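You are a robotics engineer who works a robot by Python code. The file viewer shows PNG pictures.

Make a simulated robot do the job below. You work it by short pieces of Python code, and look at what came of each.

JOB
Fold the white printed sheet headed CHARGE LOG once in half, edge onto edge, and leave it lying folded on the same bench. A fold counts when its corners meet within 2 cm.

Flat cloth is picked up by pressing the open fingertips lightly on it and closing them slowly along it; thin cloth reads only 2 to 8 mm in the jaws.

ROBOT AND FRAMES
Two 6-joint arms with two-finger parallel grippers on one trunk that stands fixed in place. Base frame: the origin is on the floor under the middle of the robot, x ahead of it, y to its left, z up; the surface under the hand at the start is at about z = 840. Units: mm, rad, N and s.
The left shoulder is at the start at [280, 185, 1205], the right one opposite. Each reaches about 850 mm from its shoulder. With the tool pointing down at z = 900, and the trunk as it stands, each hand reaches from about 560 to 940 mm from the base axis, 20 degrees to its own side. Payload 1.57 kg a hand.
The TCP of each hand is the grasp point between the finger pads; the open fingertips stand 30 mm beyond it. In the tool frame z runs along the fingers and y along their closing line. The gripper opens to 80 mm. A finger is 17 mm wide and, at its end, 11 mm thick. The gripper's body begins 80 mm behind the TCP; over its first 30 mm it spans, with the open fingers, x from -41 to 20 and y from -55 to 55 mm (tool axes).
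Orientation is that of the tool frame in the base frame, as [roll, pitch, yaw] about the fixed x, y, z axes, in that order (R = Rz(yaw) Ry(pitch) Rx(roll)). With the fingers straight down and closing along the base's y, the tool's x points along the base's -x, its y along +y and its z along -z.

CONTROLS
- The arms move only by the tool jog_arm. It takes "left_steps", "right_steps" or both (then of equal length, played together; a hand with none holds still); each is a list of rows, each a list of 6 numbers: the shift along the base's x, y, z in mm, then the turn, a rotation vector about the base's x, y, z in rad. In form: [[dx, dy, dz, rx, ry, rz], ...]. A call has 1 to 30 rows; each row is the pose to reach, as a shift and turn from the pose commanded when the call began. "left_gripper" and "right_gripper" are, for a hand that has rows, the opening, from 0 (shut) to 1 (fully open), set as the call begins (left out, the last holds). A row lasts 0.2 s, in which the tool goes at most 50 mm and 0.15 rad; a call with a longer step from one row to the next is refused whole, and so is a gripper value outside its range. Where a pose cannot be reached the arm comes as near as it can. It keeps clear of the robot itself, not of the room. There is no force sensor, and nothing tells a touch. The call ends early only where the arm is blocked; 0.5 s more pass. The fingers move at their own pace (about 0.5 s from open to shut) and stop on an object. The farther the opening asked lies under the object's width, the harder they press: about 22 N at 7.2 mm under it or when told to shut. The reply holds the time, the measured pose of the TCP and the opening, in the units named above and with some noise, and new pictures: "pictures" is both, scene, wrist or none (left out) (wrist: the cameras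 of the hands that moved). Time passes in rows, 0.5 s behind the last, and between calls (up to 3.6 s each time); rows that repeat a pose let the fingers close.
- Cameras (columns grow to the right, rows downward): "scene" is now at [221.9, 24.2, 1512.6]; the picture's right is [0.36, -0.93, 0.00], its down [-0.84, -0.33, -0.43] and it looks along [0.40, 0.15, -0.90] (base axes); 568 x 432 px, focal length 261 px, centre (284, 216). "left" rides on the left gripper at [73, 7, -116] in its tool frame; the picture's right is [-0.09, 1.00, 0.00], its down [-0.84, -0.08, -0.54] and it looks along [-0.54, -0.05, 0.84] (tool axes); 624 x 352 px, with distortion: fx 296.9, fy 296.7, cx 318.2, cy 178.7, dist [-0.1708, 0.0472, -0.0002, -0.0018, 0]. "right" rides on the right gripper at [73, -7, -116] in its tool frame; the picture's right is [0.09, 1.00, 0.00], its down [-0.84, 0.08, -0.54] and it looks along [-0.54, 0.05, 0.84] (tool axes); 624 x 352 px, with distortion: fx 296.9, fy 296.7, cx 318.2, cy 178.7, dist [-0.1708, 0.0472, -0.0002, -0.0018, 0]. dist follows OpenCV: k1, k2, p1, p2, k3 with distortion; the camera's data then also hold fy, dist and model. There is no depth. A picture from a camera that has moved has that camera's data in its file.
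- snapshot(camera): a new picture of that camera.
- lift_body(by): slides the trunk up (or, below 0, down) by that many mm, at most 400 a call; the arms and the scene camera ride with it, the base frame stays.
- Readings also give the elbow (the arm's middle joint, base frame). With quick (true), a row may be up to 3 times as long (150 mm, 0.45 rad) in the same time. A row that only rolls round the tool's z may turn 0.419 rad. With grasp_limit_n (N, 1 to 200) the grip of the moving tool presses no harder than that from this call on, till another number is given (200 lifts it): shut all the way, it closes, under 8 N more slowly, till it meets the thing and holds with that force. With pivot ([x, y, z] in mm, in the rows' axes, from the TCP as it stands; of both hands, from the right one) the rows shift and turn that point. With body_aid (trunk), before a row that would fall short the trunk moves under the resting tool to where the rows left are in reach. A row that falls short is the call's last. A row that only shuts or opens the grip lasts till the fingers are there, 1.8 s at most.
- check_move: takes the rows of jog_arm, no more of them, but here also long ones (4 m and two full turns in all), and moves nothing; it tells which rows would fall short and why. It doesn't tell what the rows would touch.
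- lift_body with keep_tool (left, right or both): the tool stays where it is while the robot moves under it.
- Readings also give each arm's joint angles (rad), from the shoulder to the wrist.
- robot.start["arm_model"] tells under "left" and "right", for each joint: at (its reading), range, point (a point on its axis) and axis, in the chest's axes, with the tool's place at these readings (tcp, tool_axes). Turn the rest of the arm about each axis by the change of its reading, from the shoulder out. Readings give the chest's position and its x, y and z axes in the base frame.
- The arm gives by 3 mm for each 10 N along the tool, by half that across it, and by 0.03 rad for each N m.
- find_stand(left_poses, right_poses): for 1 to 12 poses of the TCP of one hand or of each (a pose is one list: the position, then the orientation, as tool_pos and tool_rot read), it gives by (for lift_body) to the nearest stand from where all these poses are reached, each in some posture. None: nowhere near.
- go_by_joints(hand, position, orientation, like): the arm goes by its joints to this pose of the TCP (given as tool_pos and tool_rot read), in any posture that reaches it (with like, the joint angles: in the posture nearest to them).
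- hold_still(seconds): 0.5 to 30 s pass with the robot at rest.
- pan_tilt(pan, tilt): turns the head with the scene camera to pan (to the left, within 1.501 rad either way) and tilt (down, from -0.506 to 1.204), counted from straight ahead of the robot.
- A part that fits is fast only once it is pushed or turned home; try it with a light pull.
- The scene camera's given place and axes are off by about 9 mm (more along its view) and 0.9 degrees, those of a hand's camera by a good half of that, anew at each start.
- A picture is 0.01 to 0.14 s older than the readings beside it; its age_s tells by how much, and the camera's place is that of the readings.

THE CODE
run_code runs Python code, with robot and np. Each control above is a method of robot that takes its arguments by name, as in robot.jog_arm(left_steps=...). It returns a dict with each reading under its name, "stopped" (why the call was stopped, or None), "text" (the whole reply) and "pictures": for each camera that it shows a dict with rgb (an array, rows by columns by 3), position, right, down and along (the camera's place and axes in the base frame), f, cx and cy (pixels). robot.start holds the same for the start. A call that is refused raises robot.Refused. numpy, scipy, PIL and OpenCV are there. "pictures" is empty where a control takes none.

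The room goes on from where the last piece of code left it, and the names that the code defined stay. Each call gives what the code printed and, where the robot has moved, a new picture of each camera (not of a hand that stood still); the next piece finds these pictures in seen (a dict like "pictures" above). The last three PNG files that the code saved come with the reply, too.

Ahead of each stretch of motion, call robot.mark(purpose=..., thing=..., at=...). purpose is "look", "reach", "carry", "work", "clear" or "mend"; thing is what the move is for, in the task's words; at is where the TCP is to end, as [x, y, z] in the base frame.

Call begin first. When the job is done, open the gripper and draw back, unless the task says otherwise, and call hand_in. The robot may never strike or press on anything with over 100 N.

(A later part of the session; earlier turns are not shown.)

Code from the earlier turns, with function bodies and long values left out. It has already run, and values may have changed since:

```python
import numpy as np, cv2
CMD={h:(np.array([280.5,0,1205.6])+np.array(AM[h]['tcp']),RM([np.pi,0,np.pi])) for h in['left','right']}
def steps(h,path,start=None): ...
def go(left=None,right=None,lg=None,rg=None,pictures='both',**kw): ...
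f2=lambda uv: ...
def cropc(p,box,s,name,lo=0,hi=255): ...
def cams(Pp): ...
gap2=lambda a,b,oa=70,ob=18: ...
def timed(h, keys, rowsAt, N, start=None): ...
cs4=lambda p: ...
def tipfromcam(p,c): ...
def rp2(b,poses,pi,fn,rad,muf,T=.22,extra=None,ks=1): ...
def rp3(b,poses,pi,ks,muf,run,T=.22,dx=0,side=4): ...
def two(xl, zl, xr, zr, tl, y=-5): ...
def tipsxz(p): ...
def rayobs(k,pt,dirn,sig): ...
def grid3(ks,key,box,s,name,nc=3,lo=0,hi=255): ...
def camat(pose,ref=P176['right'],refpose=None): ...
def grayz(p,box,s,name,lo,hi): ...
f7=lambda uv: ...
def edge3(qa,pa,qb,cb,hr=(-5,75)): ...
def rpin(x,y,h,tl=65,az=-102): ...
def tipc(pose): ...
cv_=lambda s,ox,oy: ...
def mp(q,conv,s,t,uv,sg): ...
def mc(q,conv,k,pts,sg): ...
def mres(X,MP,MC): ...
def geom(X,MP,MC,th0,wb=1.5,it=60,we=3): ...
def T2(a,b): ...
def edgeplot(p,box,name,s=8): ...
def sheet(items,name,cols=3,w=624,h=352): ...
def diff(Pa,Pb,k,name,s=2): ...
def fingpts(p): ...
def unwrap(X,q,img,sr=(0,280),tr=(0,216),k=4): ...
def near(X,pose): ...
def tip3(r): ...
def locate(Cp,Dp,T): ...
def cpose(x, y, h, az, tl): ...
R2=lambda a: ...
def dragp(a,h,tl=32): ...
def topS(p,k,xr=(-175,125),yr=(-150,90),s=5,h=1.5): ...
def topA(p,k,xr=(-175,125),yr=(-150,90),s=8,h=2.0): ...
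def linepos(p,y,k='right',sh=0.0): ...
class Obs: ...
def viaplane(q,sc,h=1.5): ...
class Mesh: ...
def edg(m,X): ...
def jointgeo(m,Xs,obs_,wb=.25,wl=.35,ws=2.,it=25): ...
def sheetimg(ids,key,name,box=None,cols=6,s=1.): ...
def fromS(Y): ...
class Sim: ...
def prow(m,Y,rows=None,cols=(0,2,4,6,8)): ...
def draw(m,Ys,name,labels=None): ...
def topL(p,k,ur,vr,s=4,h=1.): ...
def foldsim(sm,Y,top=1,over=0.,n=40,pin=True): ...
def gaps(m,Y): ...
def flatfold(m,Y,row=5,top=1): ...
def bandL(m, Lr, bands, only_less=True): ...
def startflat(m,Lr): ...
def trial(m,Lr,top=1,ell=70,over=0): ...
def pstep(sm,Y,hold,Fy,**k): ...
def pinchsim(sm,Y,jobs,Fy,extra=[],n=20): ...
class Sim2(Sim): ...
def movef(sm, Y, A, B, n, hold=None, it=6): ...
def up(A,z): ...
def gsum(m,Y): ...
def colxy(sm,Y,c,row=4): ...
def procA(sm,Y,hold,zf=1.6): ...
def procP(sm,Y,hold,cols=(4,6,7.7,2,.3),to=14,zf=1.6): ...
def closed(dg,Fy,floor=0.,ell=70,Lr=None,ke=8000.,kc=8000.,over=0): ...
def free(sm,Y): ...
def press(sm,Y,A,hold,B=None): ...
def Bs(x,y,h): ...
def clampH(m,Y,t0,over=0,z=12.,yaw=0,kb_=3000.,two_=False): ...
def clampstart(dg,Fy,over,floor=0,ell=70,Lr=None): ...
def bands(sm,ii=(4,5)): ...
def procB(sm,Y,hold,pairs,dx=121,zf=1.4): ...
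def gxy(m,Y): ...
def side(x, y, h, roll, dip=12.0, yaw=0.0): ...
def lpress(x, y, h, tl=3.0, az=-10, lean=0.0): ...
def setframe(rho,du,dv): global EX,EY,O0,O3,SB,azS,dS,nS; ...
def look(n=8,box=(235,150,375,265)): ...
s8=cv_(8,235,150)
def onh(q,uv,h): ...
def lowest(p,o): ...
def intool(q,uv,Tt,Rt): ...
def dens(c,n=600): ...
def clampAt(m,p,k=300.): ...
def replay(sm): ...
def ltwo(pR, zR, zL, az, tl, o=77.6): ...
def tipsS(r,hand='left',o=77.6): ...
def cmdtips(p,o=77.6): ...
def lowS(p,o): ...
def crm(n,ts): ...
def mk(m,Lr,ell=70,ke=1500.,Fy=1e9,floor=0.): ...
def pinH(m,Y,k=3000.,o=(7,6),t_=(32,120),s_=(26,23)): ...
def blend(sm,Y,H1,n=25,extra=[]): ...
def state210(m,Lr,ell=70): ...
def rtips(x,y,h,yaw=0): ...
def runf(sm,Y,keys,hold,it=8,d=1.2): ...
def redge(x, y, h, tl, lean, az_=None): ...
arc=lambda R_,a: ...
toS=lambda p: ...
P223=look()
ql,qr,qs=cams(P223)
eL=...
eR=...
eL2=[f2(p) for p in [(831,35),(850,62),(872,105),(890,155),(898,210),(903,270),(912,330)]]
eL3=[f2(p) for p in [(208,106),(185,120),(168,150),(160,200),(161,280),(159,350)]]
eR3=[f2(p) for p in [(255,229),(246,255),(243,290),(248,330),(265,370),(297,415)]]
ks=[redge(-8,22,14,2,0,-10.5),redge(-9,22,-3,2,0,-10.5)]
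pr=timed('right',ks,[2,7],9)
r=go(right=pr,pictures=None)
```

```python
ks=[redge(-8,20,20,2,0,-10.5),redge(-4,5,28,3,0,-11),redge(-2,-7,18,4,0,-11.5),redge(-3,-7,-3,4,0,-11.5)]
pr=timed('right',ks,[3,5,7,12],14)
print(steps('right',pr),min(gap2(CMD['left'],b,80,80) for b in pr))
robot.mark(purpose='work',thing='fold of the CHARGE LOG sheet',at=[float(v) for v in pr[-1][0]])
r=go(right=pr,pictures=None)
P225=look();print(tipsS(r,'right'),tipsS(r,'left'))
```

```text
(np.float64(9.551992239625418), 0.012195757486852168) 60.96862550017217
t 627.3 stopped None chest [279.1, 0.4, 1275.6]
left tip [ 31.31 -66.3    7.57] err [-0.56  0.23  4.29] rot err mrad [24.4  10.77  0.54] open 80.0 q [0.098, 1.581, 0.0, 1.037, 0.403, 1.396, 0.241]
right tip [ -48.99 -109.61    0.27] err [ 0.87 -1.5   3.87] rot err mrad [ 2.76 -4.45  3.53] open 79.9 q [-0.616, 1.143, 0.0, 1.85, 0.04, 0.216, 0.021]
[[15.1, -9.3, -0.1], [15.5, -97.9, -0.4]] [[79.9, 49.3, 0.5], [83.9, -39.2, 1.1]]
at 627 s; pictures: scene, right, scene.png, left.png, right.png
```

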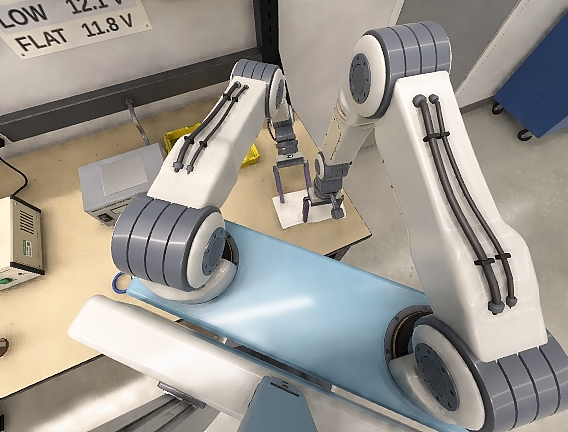

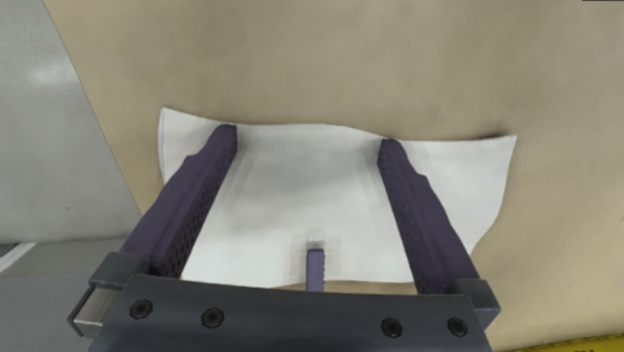

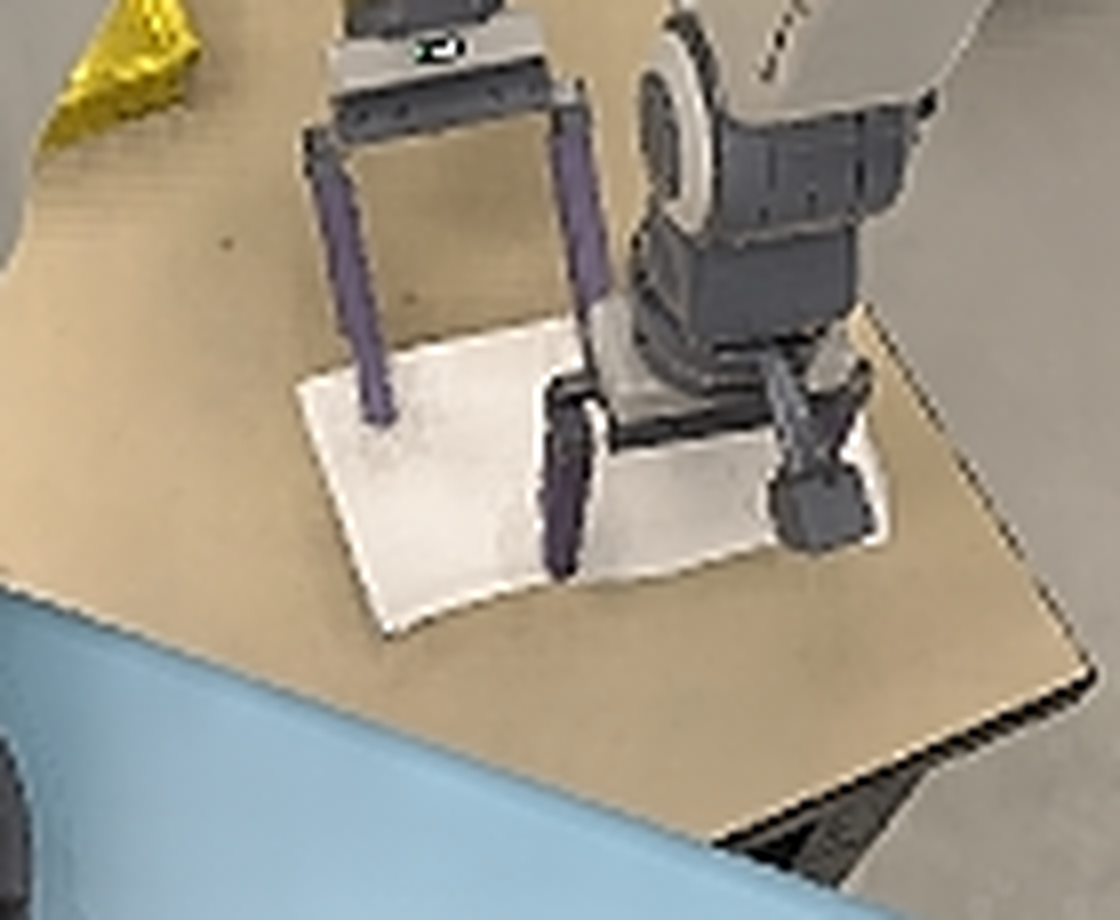

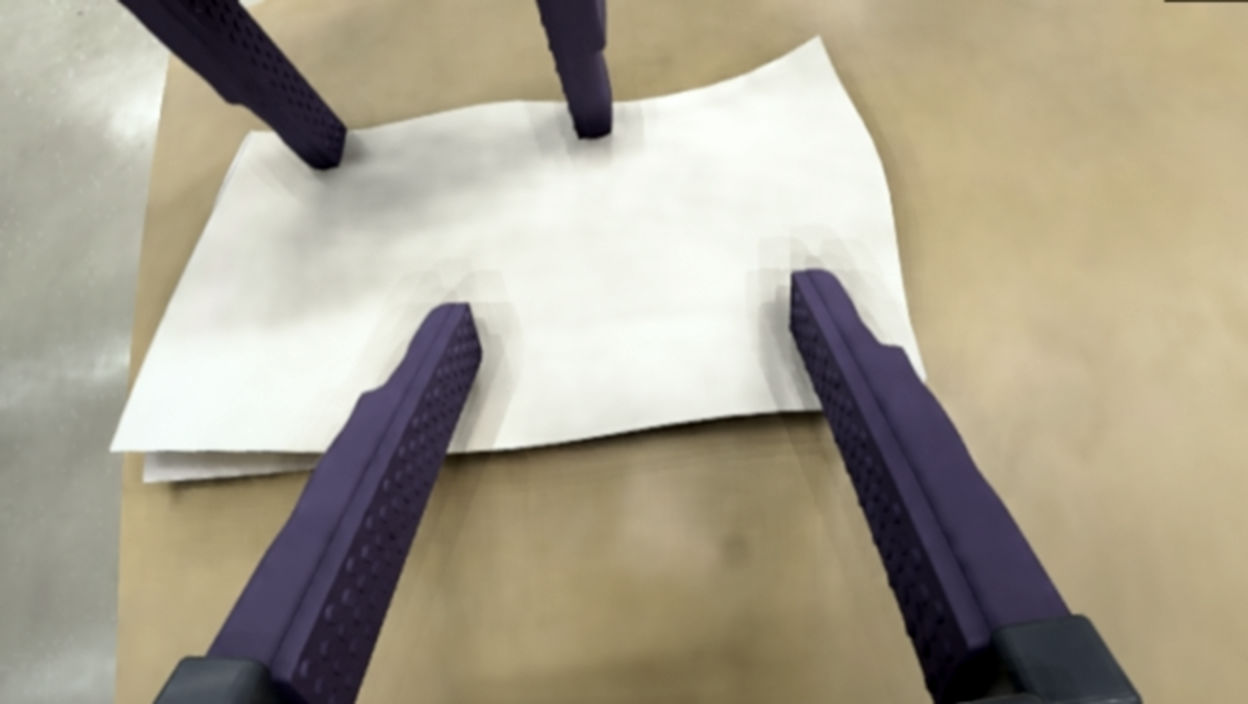

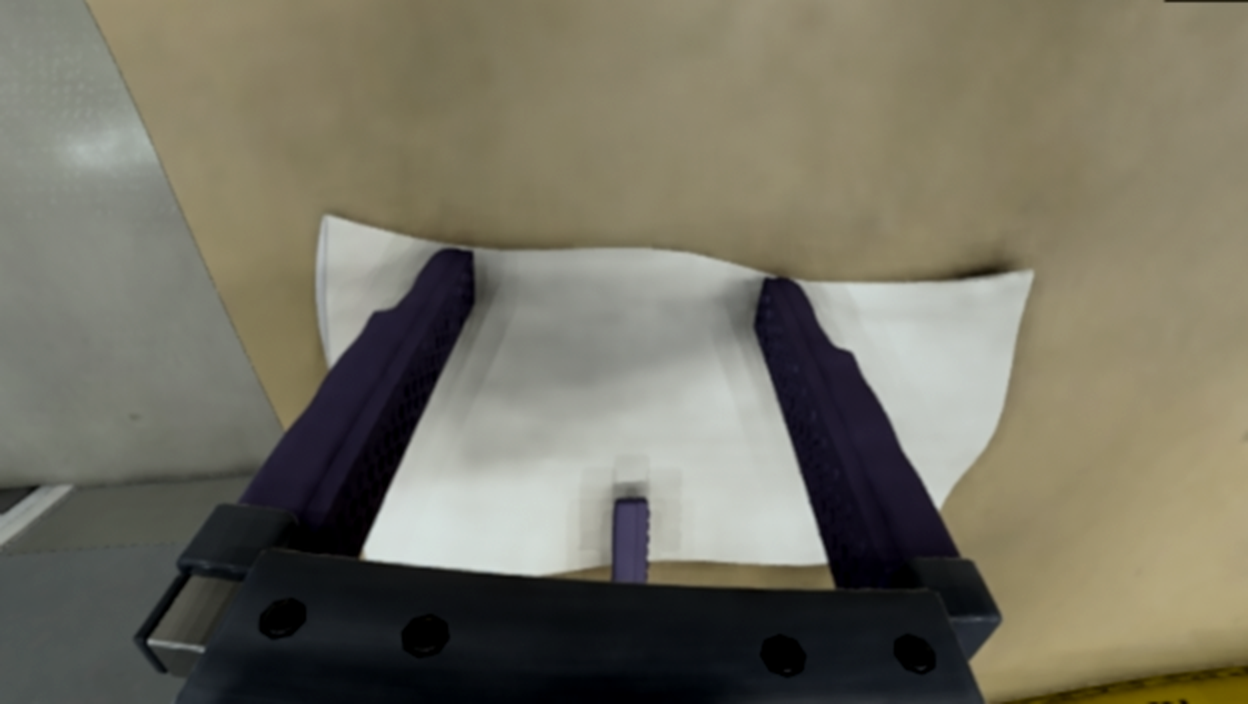

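```python
ks=[redge(-4,-9,20,4,0,-12),redge(-7,-25,30,5,0,-12.5),redge(-8,-39,20,6,0,-13),redge(-9,-39,-3,6,0,-13)]
pr=timed('right',ks,[3,5,7,12],14)
print(steps('right',pr),min(gap2(CMD['left'],b,80,80) for b in pr))
robot.mark(purpose='work',thing='right end of the fold of the CHARGE LOG sheet',at=[float(v) for v in pr[-1][0]])
r=go(right=pr,pictures=None)
P226=look();print(tipsS(r,'right'),tipsS(r,'left'))
```

```text
(np.float64(10.280762817683774), 0.012195757504030682) 61.70714455584769
t 630.2 stopped None chest [279.1, 0.2, 1275.6]
left tip [ 31.88 -66.78   7.97] err [ 0.02 -0.17  4.69] rot err mrad [24.39 10.81  3.54] open 80.0 q [0.099, 1.581, 0.0, 1.037, 0.401, 1.396, 0.241]
right tip [ -63.1  -138.13    1.95] err [0.32 0.17 5.85] rot err mrad [-0.26 -3.76  2.89] open 79.9 q [-0.534, 1.145, 0.0, 1.85, 0.012, 0.25, -0.007]
[[8.1, -40.4, 1.1], [6.2, -128.9, 1.1]] [[80.4, 49.0, 0.9], [84.7, -39.5, 1.5]]
at 630 s; pictures: scene, right, scene.png, left.png, right.png
```

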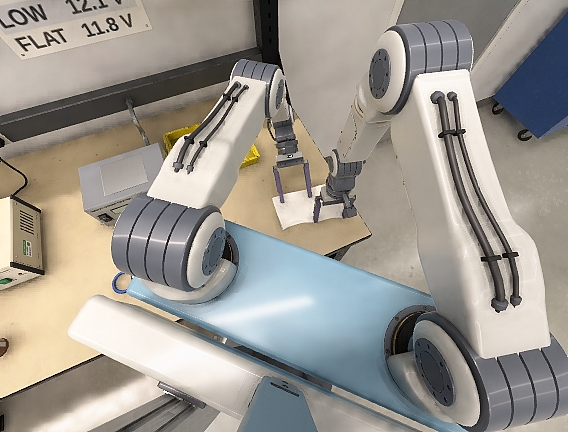

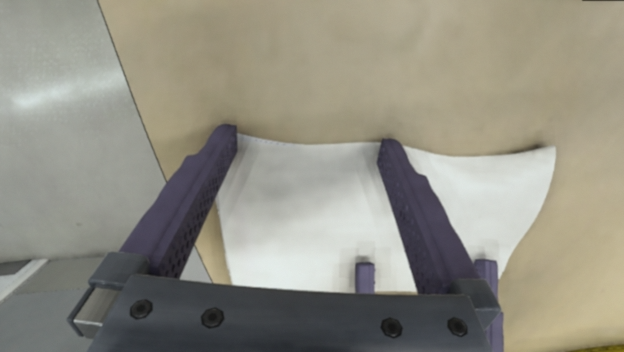

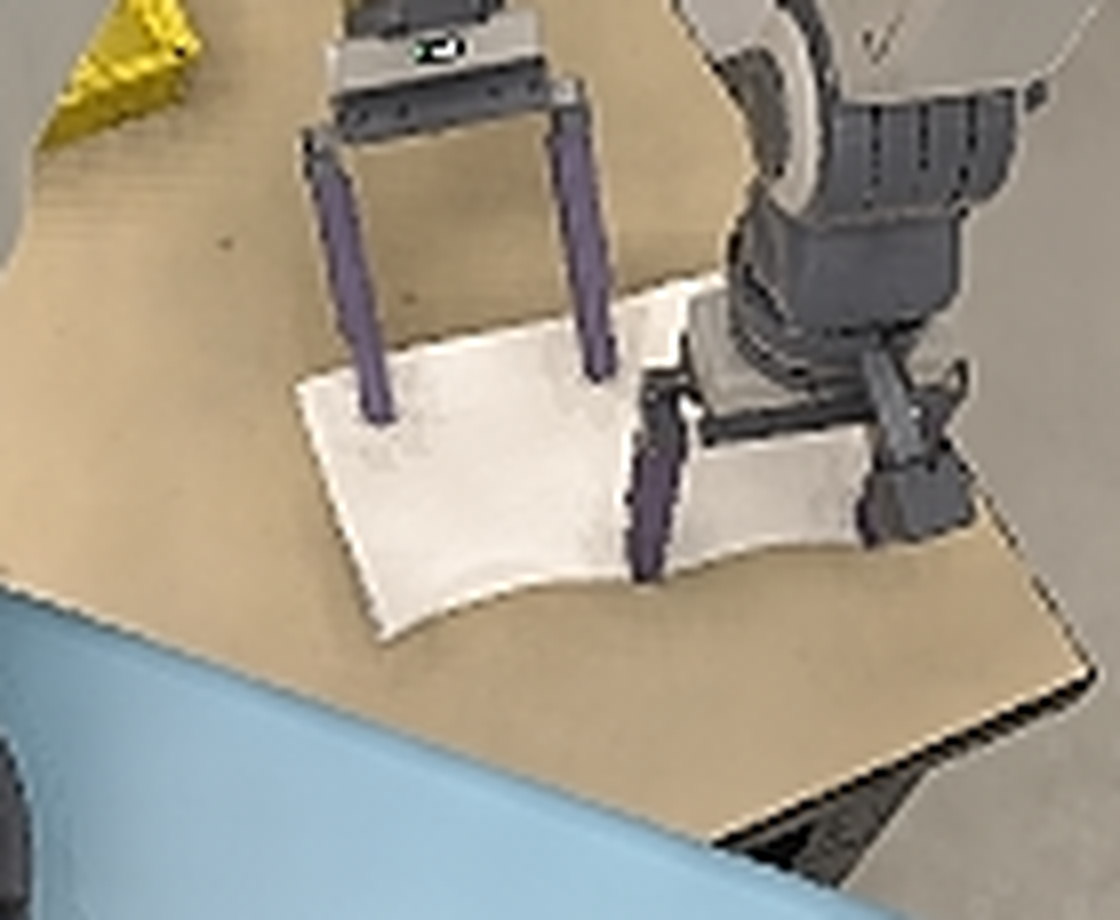

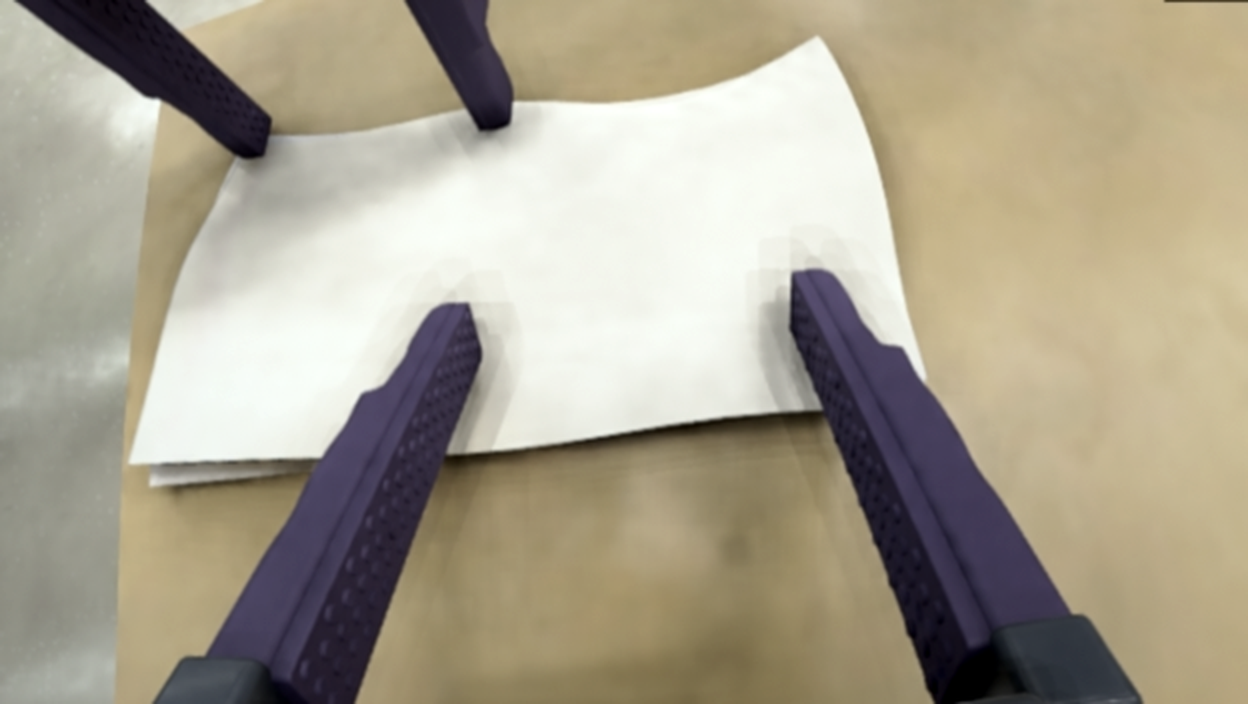

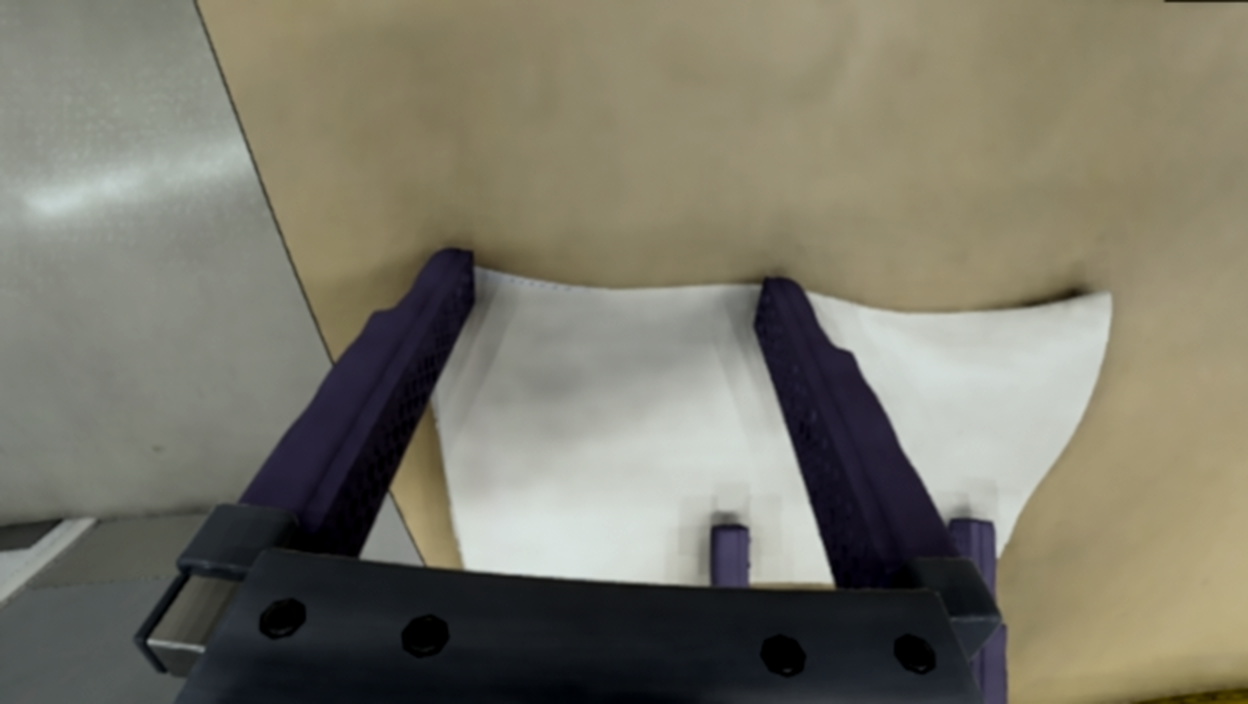

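```python
ks=[redge(-9,-39,10,6,0,-13),redge(-10,-35,35,6,0,-12.5),redge(-12,-15,75,6,0,-11)]
pr=timed('right',ks,[3,5,8],9)
print(steps('right',pr),min(gap2(CMD['left'],b,80,80) for b in pr))
robot.mark(purpose='clear',thing='fold of the CHARGE LOG sheet',at=[float(v) for v in pr[-1][0]])
r=go(right=pr,pictures=None)
P227=look();print(tipsS(r,'right'),tipsS(r,'left'))
```

```text
(np.float64(16.27909619115697), 0.01056472247704765) 61.90592651999903
t 632.3 stopped None chest [279.7, 0.4, 1275.2]
left tip [ 31.89 -66.75   8.  ] err [ 0.02 -0.32  4.69] rot err mrad [26.96 11.34 -1.64] open 80.0 q [0.098, 1.58, 0.0, 1.038, 0.401, 1.398, 0.243]
right tip [ -60.81 -115.2    73.47] err [-0.75 -1.08 -0.65] rot err mrad [ 2.78  0.76 -2.22] open 79.9 q [-0.599, 0.934, 0.0, 1.962, 0.019, 0.353, 0.019]
[[4.5, -17.2, 72.7], [5.2, -105.8, 72.4]] [[80.6, 49.0, 1.1], [84.5, -39.5, 1.4]]
at 632 s; pictures: scene, right, scene.png, left.png, right.png
```

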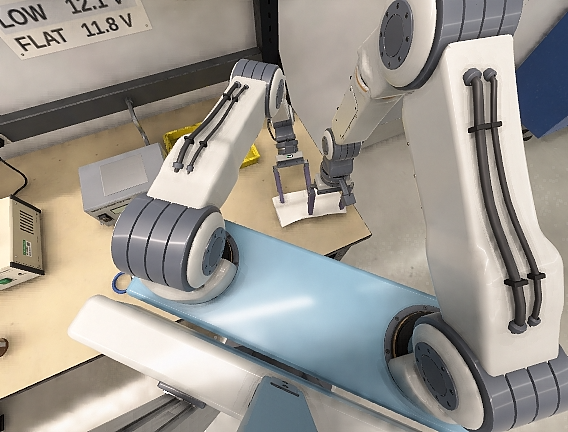

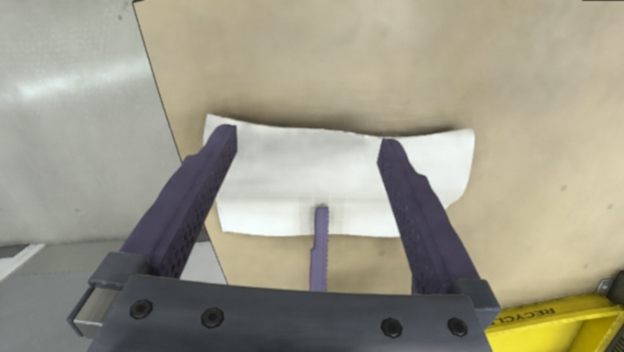

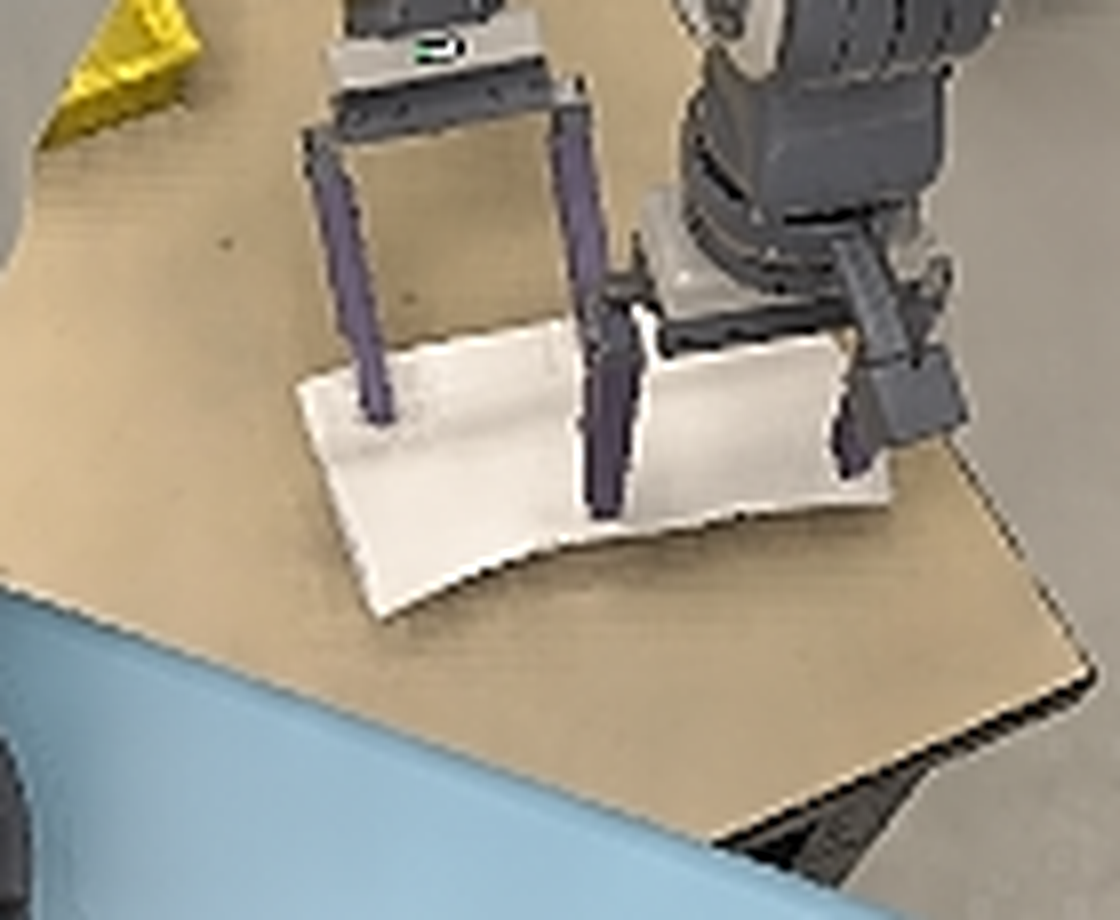

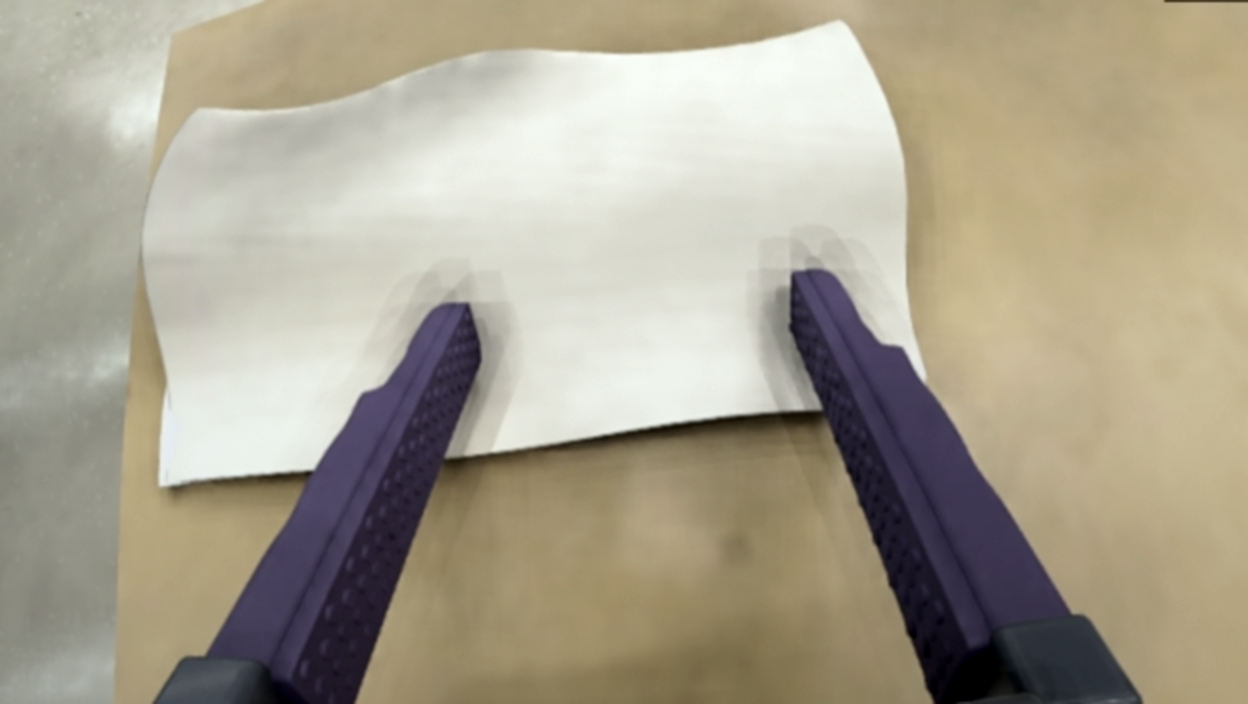

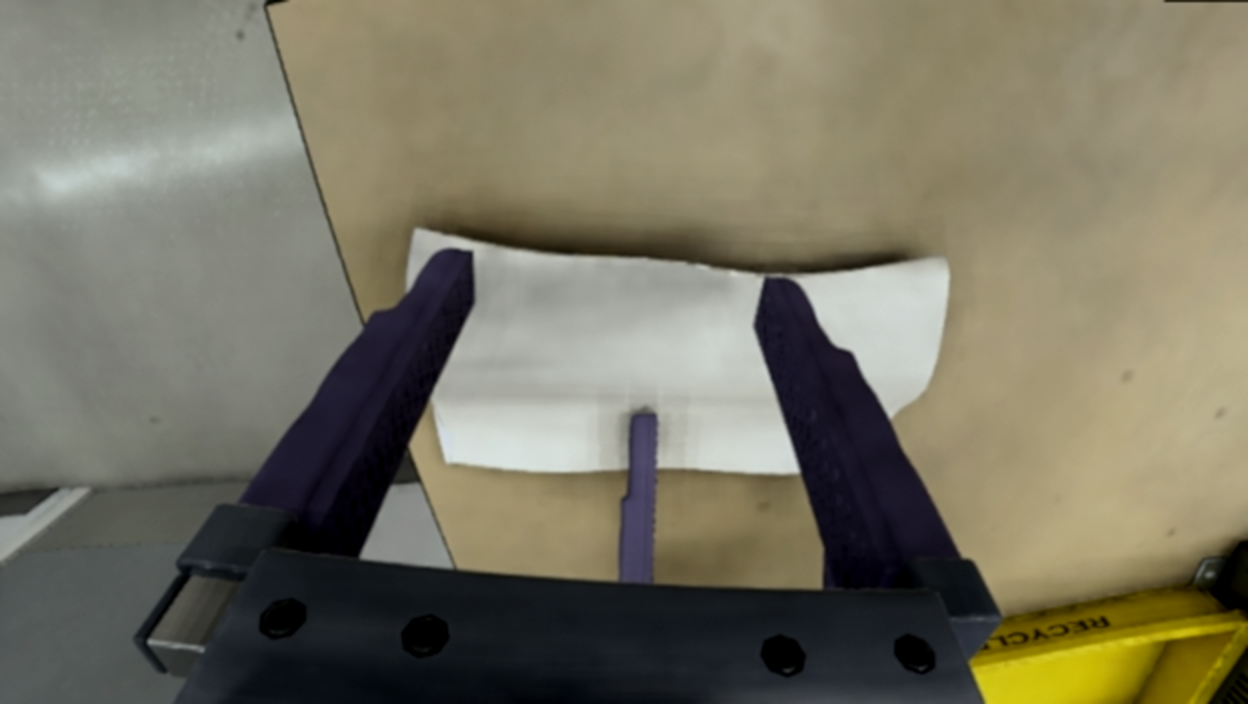

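```python
pl=timed('left',[ltwo([84.4,-39.6],2,2,-9,52),ltwo([84.4,-39.6],12,12,-9,52)],[4,9],10)
print(steps('left',pl))
robot.mark(purpose='clear',thing='CHARGE LOG sheet',at=[float(v) for v in pl[-1][0]])
r=go(left=pl,pictures=None)
P228=look();print(tipsS(r,'left'))
```

```text
(np.float64(2.2528072776975705), 0.010141724184600673)
t 634.5 stopped None chest [279.4, 0.2, 1273.5]
left tip [ 31.92 -65.95  19.39] err [0.27 0.77 0.73] rot err mrad [ 4.38 -2.27 -1.84] open 80.1 q [0.093, 1.529, 0.0, 1.101, 0.393, 1.37, 0.248]
right tip [ -60.24 -115.33   73.27] err [-0.18 -1.2  -0.85] rot err mrad [ 2.78  0.76 -2.22] open 79.9 q [-0.599, 0.934, 0.0, 1.96, 0.023, 0.354, 0.017]
[[80.6, 49.9, 12.9], [84.5, -38.6, 12.5]]
at 635 s; pictures: scene, left, scene.png, left.png, right.png
```

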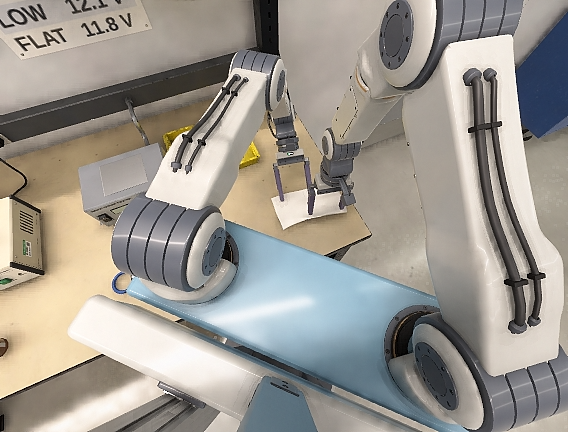

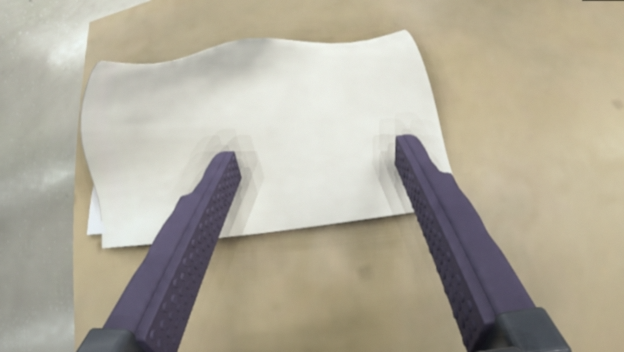

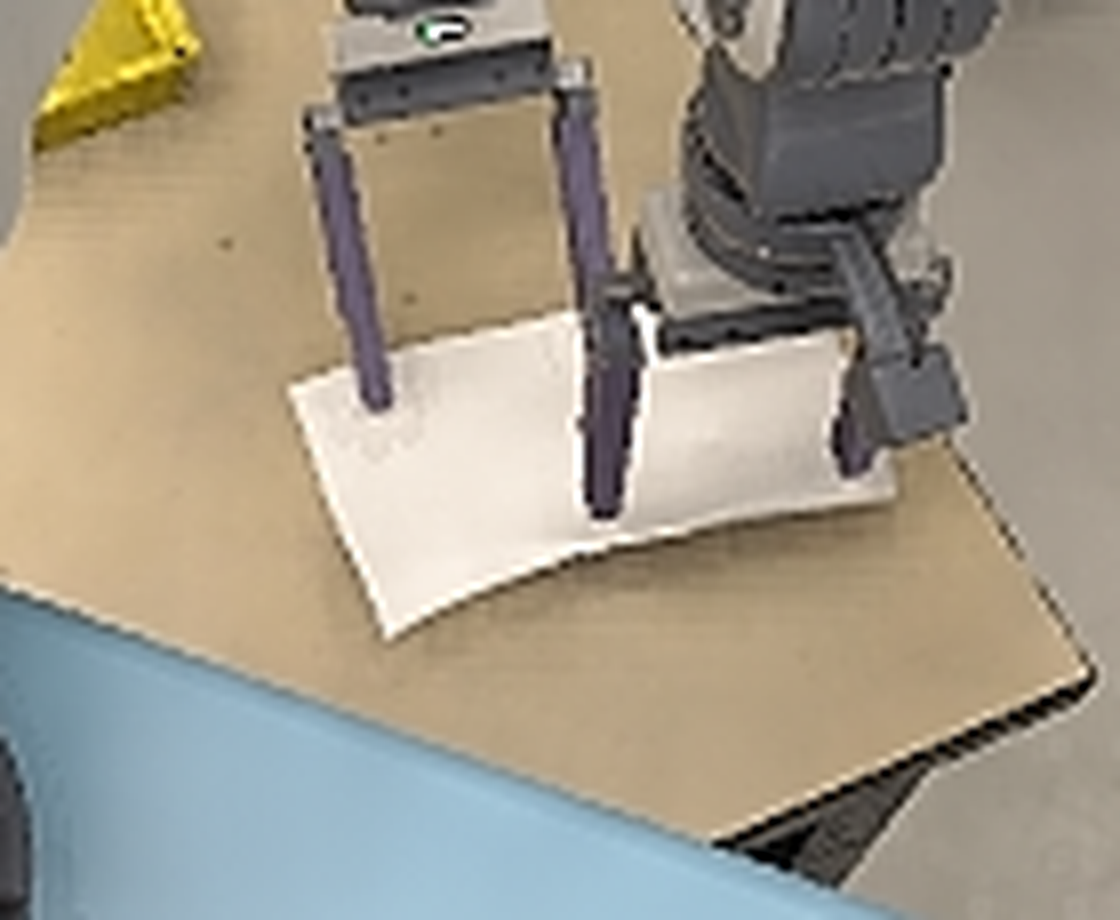

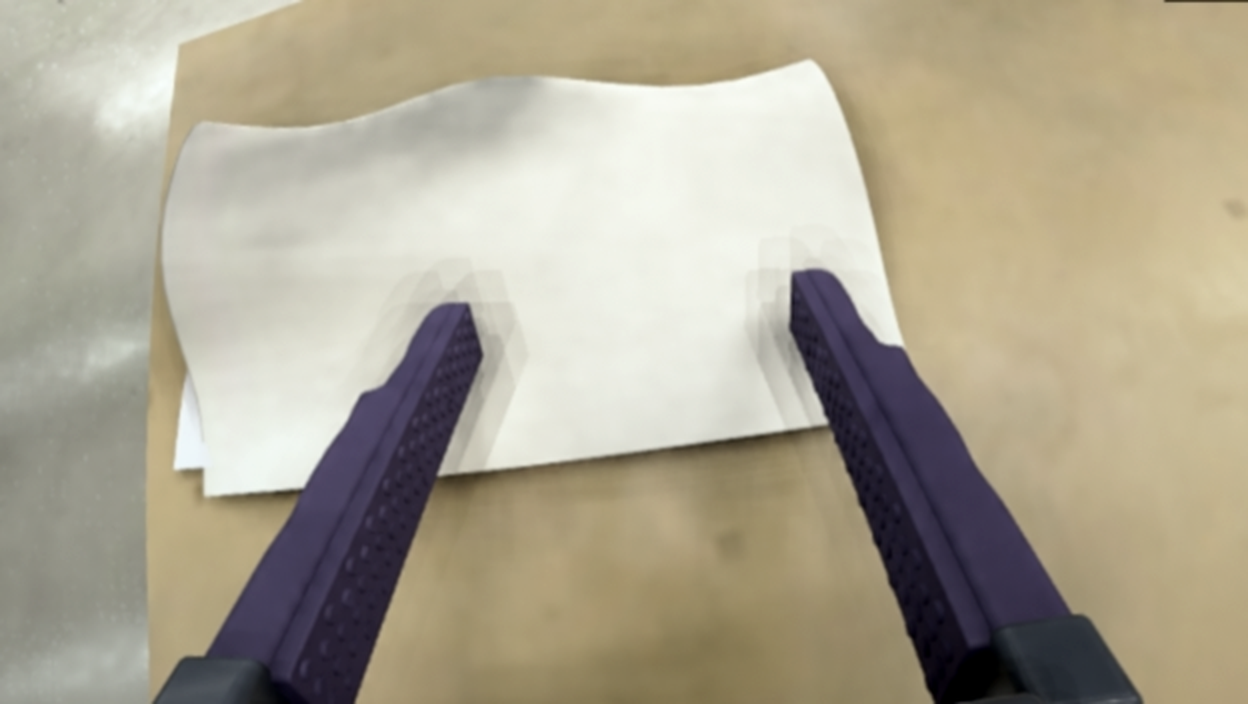

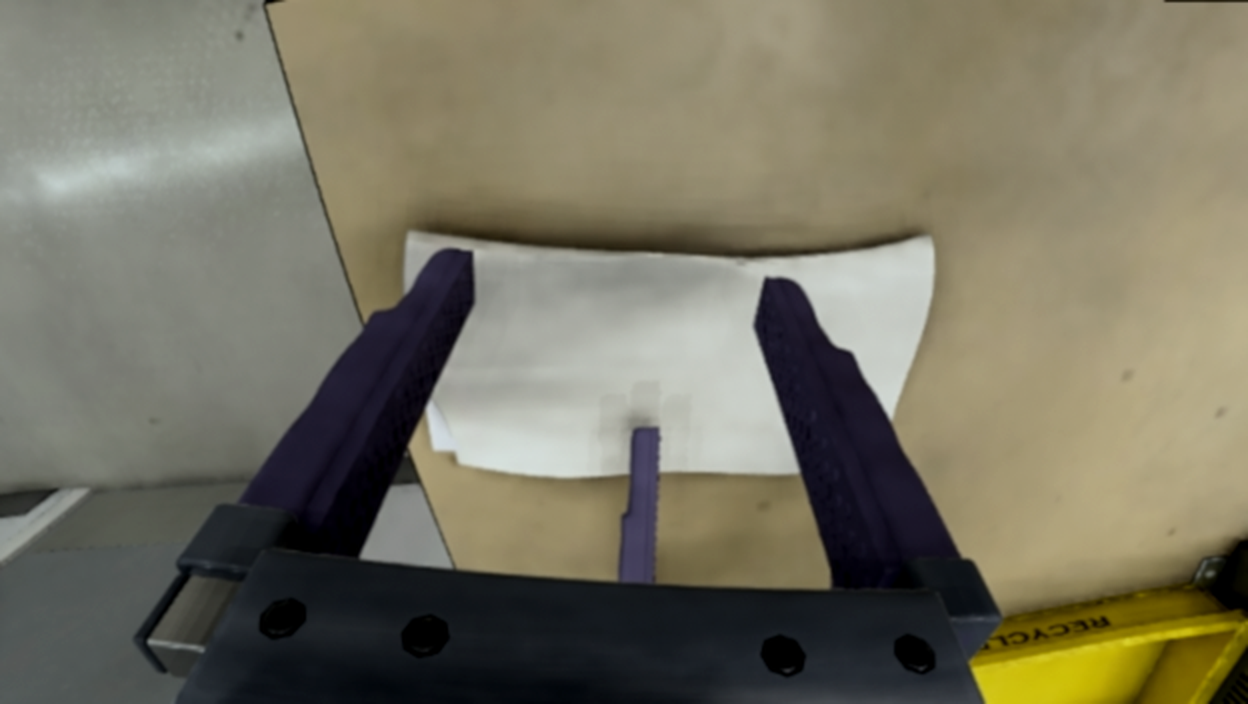

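```python
ql,qr,qs=cams(P228)
print('B',T2((ql,f2((174,470))),(qr,f2((433,450)))),onh(ql,f2((174,470)),1))
print('C',T2((ql,f2((205,497))),(qr,f2((458,464)))))
print('D',[np.round(onh(qs,s8((288,386)),h)).tolist() for h in (2,10,20)])
eL2=[f2(p) for p in [(205,497),(250,493),(300,489),(445,477),(520,467),(600,458),(700,445),(826,426)]]
eR2=[f2(p) for p in [(458,464),(500,472),(560,478),(620,476),(670,472),(730,473),(796,473)]]
for p,o in zip(eL2,edge3(ql,eL2,qr,dens(eR2),hr=(-5,80))): print('far',np.round(p),o)
eL=[f2(p) for p in [(200,122),(250,126),(300,127),(360,117),(430,92),(480,80),(530,76),(600,81),(670,87),(740,79),(808,60)]]
eR=[f2(p) for p in [(409,231),(470,239),(540,247),(620,251),(700,256),(760,259),(830,255),(880,247),(930,236)]]
for p,o in zip(eL,edge3(ql,eL,qr,dens(eR),hr=(-5,80))): print('nose',np.round(p),o)
cropc(P228['left'],(60,130,300,270),5,'l.png',100,255)
cropc(P228['right'],(190,170,350,250),7,'r.png',90,225)
cropc(P228['scene'],(262,175,355,235),13,'s.png',130,255)
```

```text
B ([113.5, -140.4, 2.5], 1.2) [ 112.8 -140.5    1. ]
C ([121.6, -128.7, 0.8], 1.5)
D [[101.0, 84.0, 2.0], [97.0, 84.0, 10.0], [91.0, 85.0, 20.0]]
far [102. 248.] [[121.3, -124.2, 3.8]]
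far [125. 246.] [[120.3, -105.0, 7.8]]
far [150. 244.] [[119.2, -87.5, 9.3]]
far [222. 238.] [[115.7, -45.4, 7.8]]
far [260. 233.] [[113.2, -25.4, 6.4]]
far [300. 229.] [[111.5, -4.2, 7.0]]
far [350. 222.] [[109.2, 21.6, 7.5]]
far [413. 213.] []
nose [100.  61.] []
nose [125.  63.] [[2.6, -120.2, 24.0]]
nose [150.  63.] [[4.0, -102.4, 21.3]]
nose [180.  58.] [[4.0, -80.1, 21.8]]
nose [215.  46.] [[1.6, -54.7, 26.1]]
nose [240.  40.] [[0.5, -38.3, 27.4]]
nose [265.  38.] [[0.0, -23.0, 26.3]]
nose [300.  40.] [[-0.3, -2.4, 21.3]]
nose [335.  43.] [[-2.0, 18.8, 14.9]]
nose [370.  39.] [[-7.1, 41.6, 11.5]]
nose [404.  30.] []
at 635 s; pictures: l.png, r.png, s.png
```

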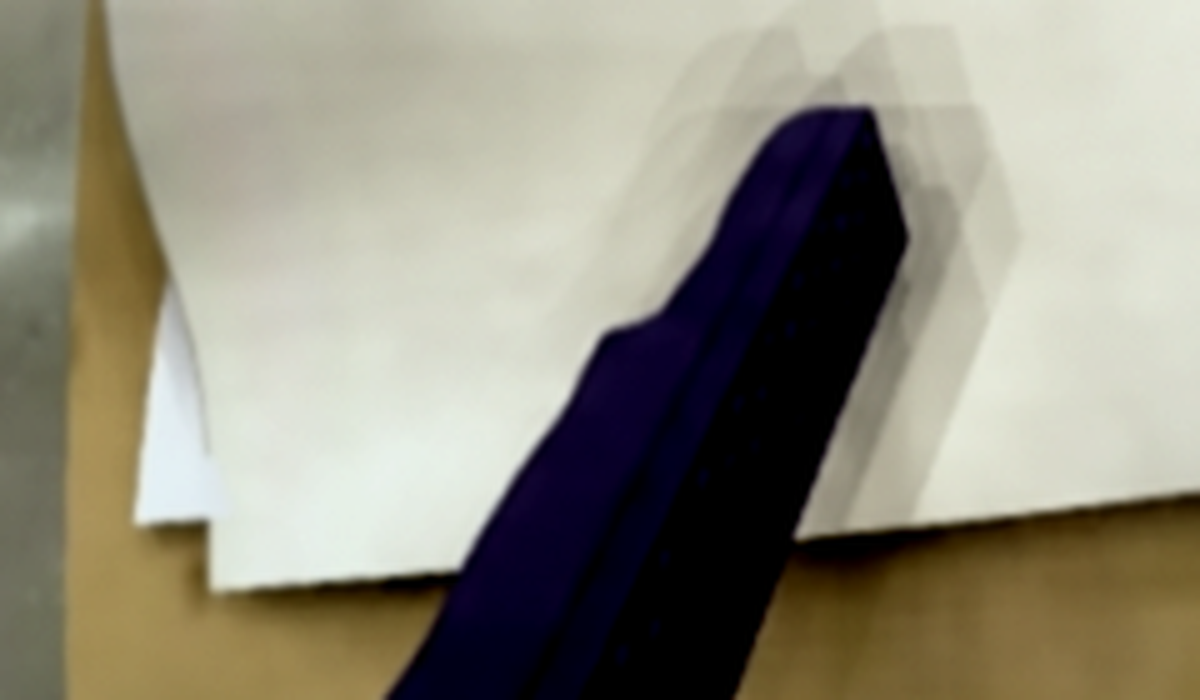

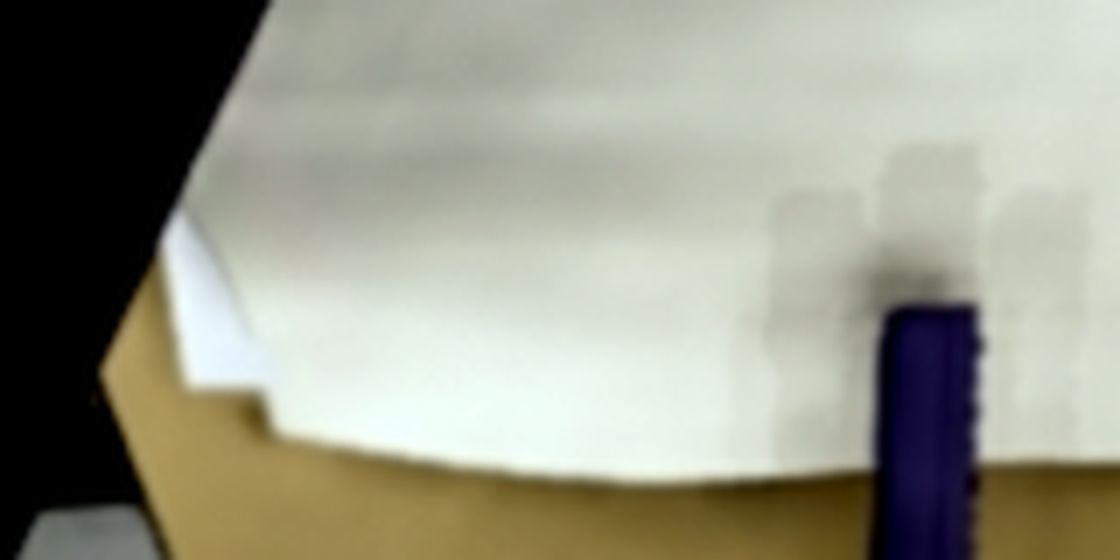

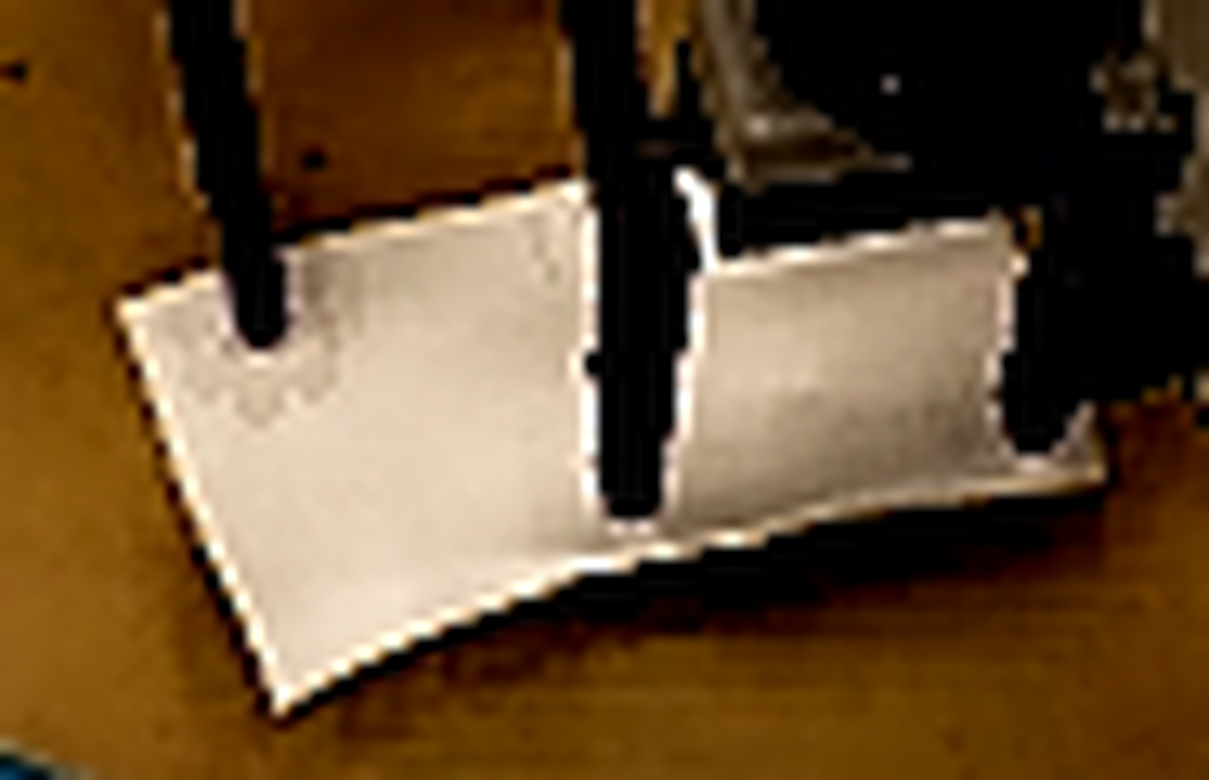

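```python
pl=timed('left',[ltwo([84.4,-39.6],22,22,-9,52),ltwo([86,-39.6],40,40,-9,52)],[5,9],10)
print(steps('left',pl),min(gap2(a,CMD['right'],80,80) for a in pl))
robot.mark(purpose='clear',thing='CHARGE LOG sheet',at=[float(v) for v in pl[-1][0]])
r=go(left=pl,pictures=None)
P229=look();print(tipsS(r,'left'))
```

```text
(np.float64(5.472308654655137), 0.0) 70.14734865579781
t 636.7 stopped None chest [279.3, 0.2, 1273.5]
left tip [ 32.47 -67.56  44.79] err [-0.75 -0.52 -1.87] rot err mrad [ 4.38 -2.27 -1.84] open 80.1 q [0.093, 1.447, 0.0, 1.182, 0.391, 1.372, 0.248]
right tip [ -60.24 -115.33   73.17] err [-0.18 -1.2  -0.95] rot err mrad [ 2.78  0.76 -2.22] open 79.9 q [-0.599, 0.934, 0.0, 1.96, 0.023, 0.354, 0.017]
[[81.5, 48.4, 38.3], [85.3, -40.1, 37.9]]
at 637 s; pictures: scene, left, scene.png, left.png, right.png
```

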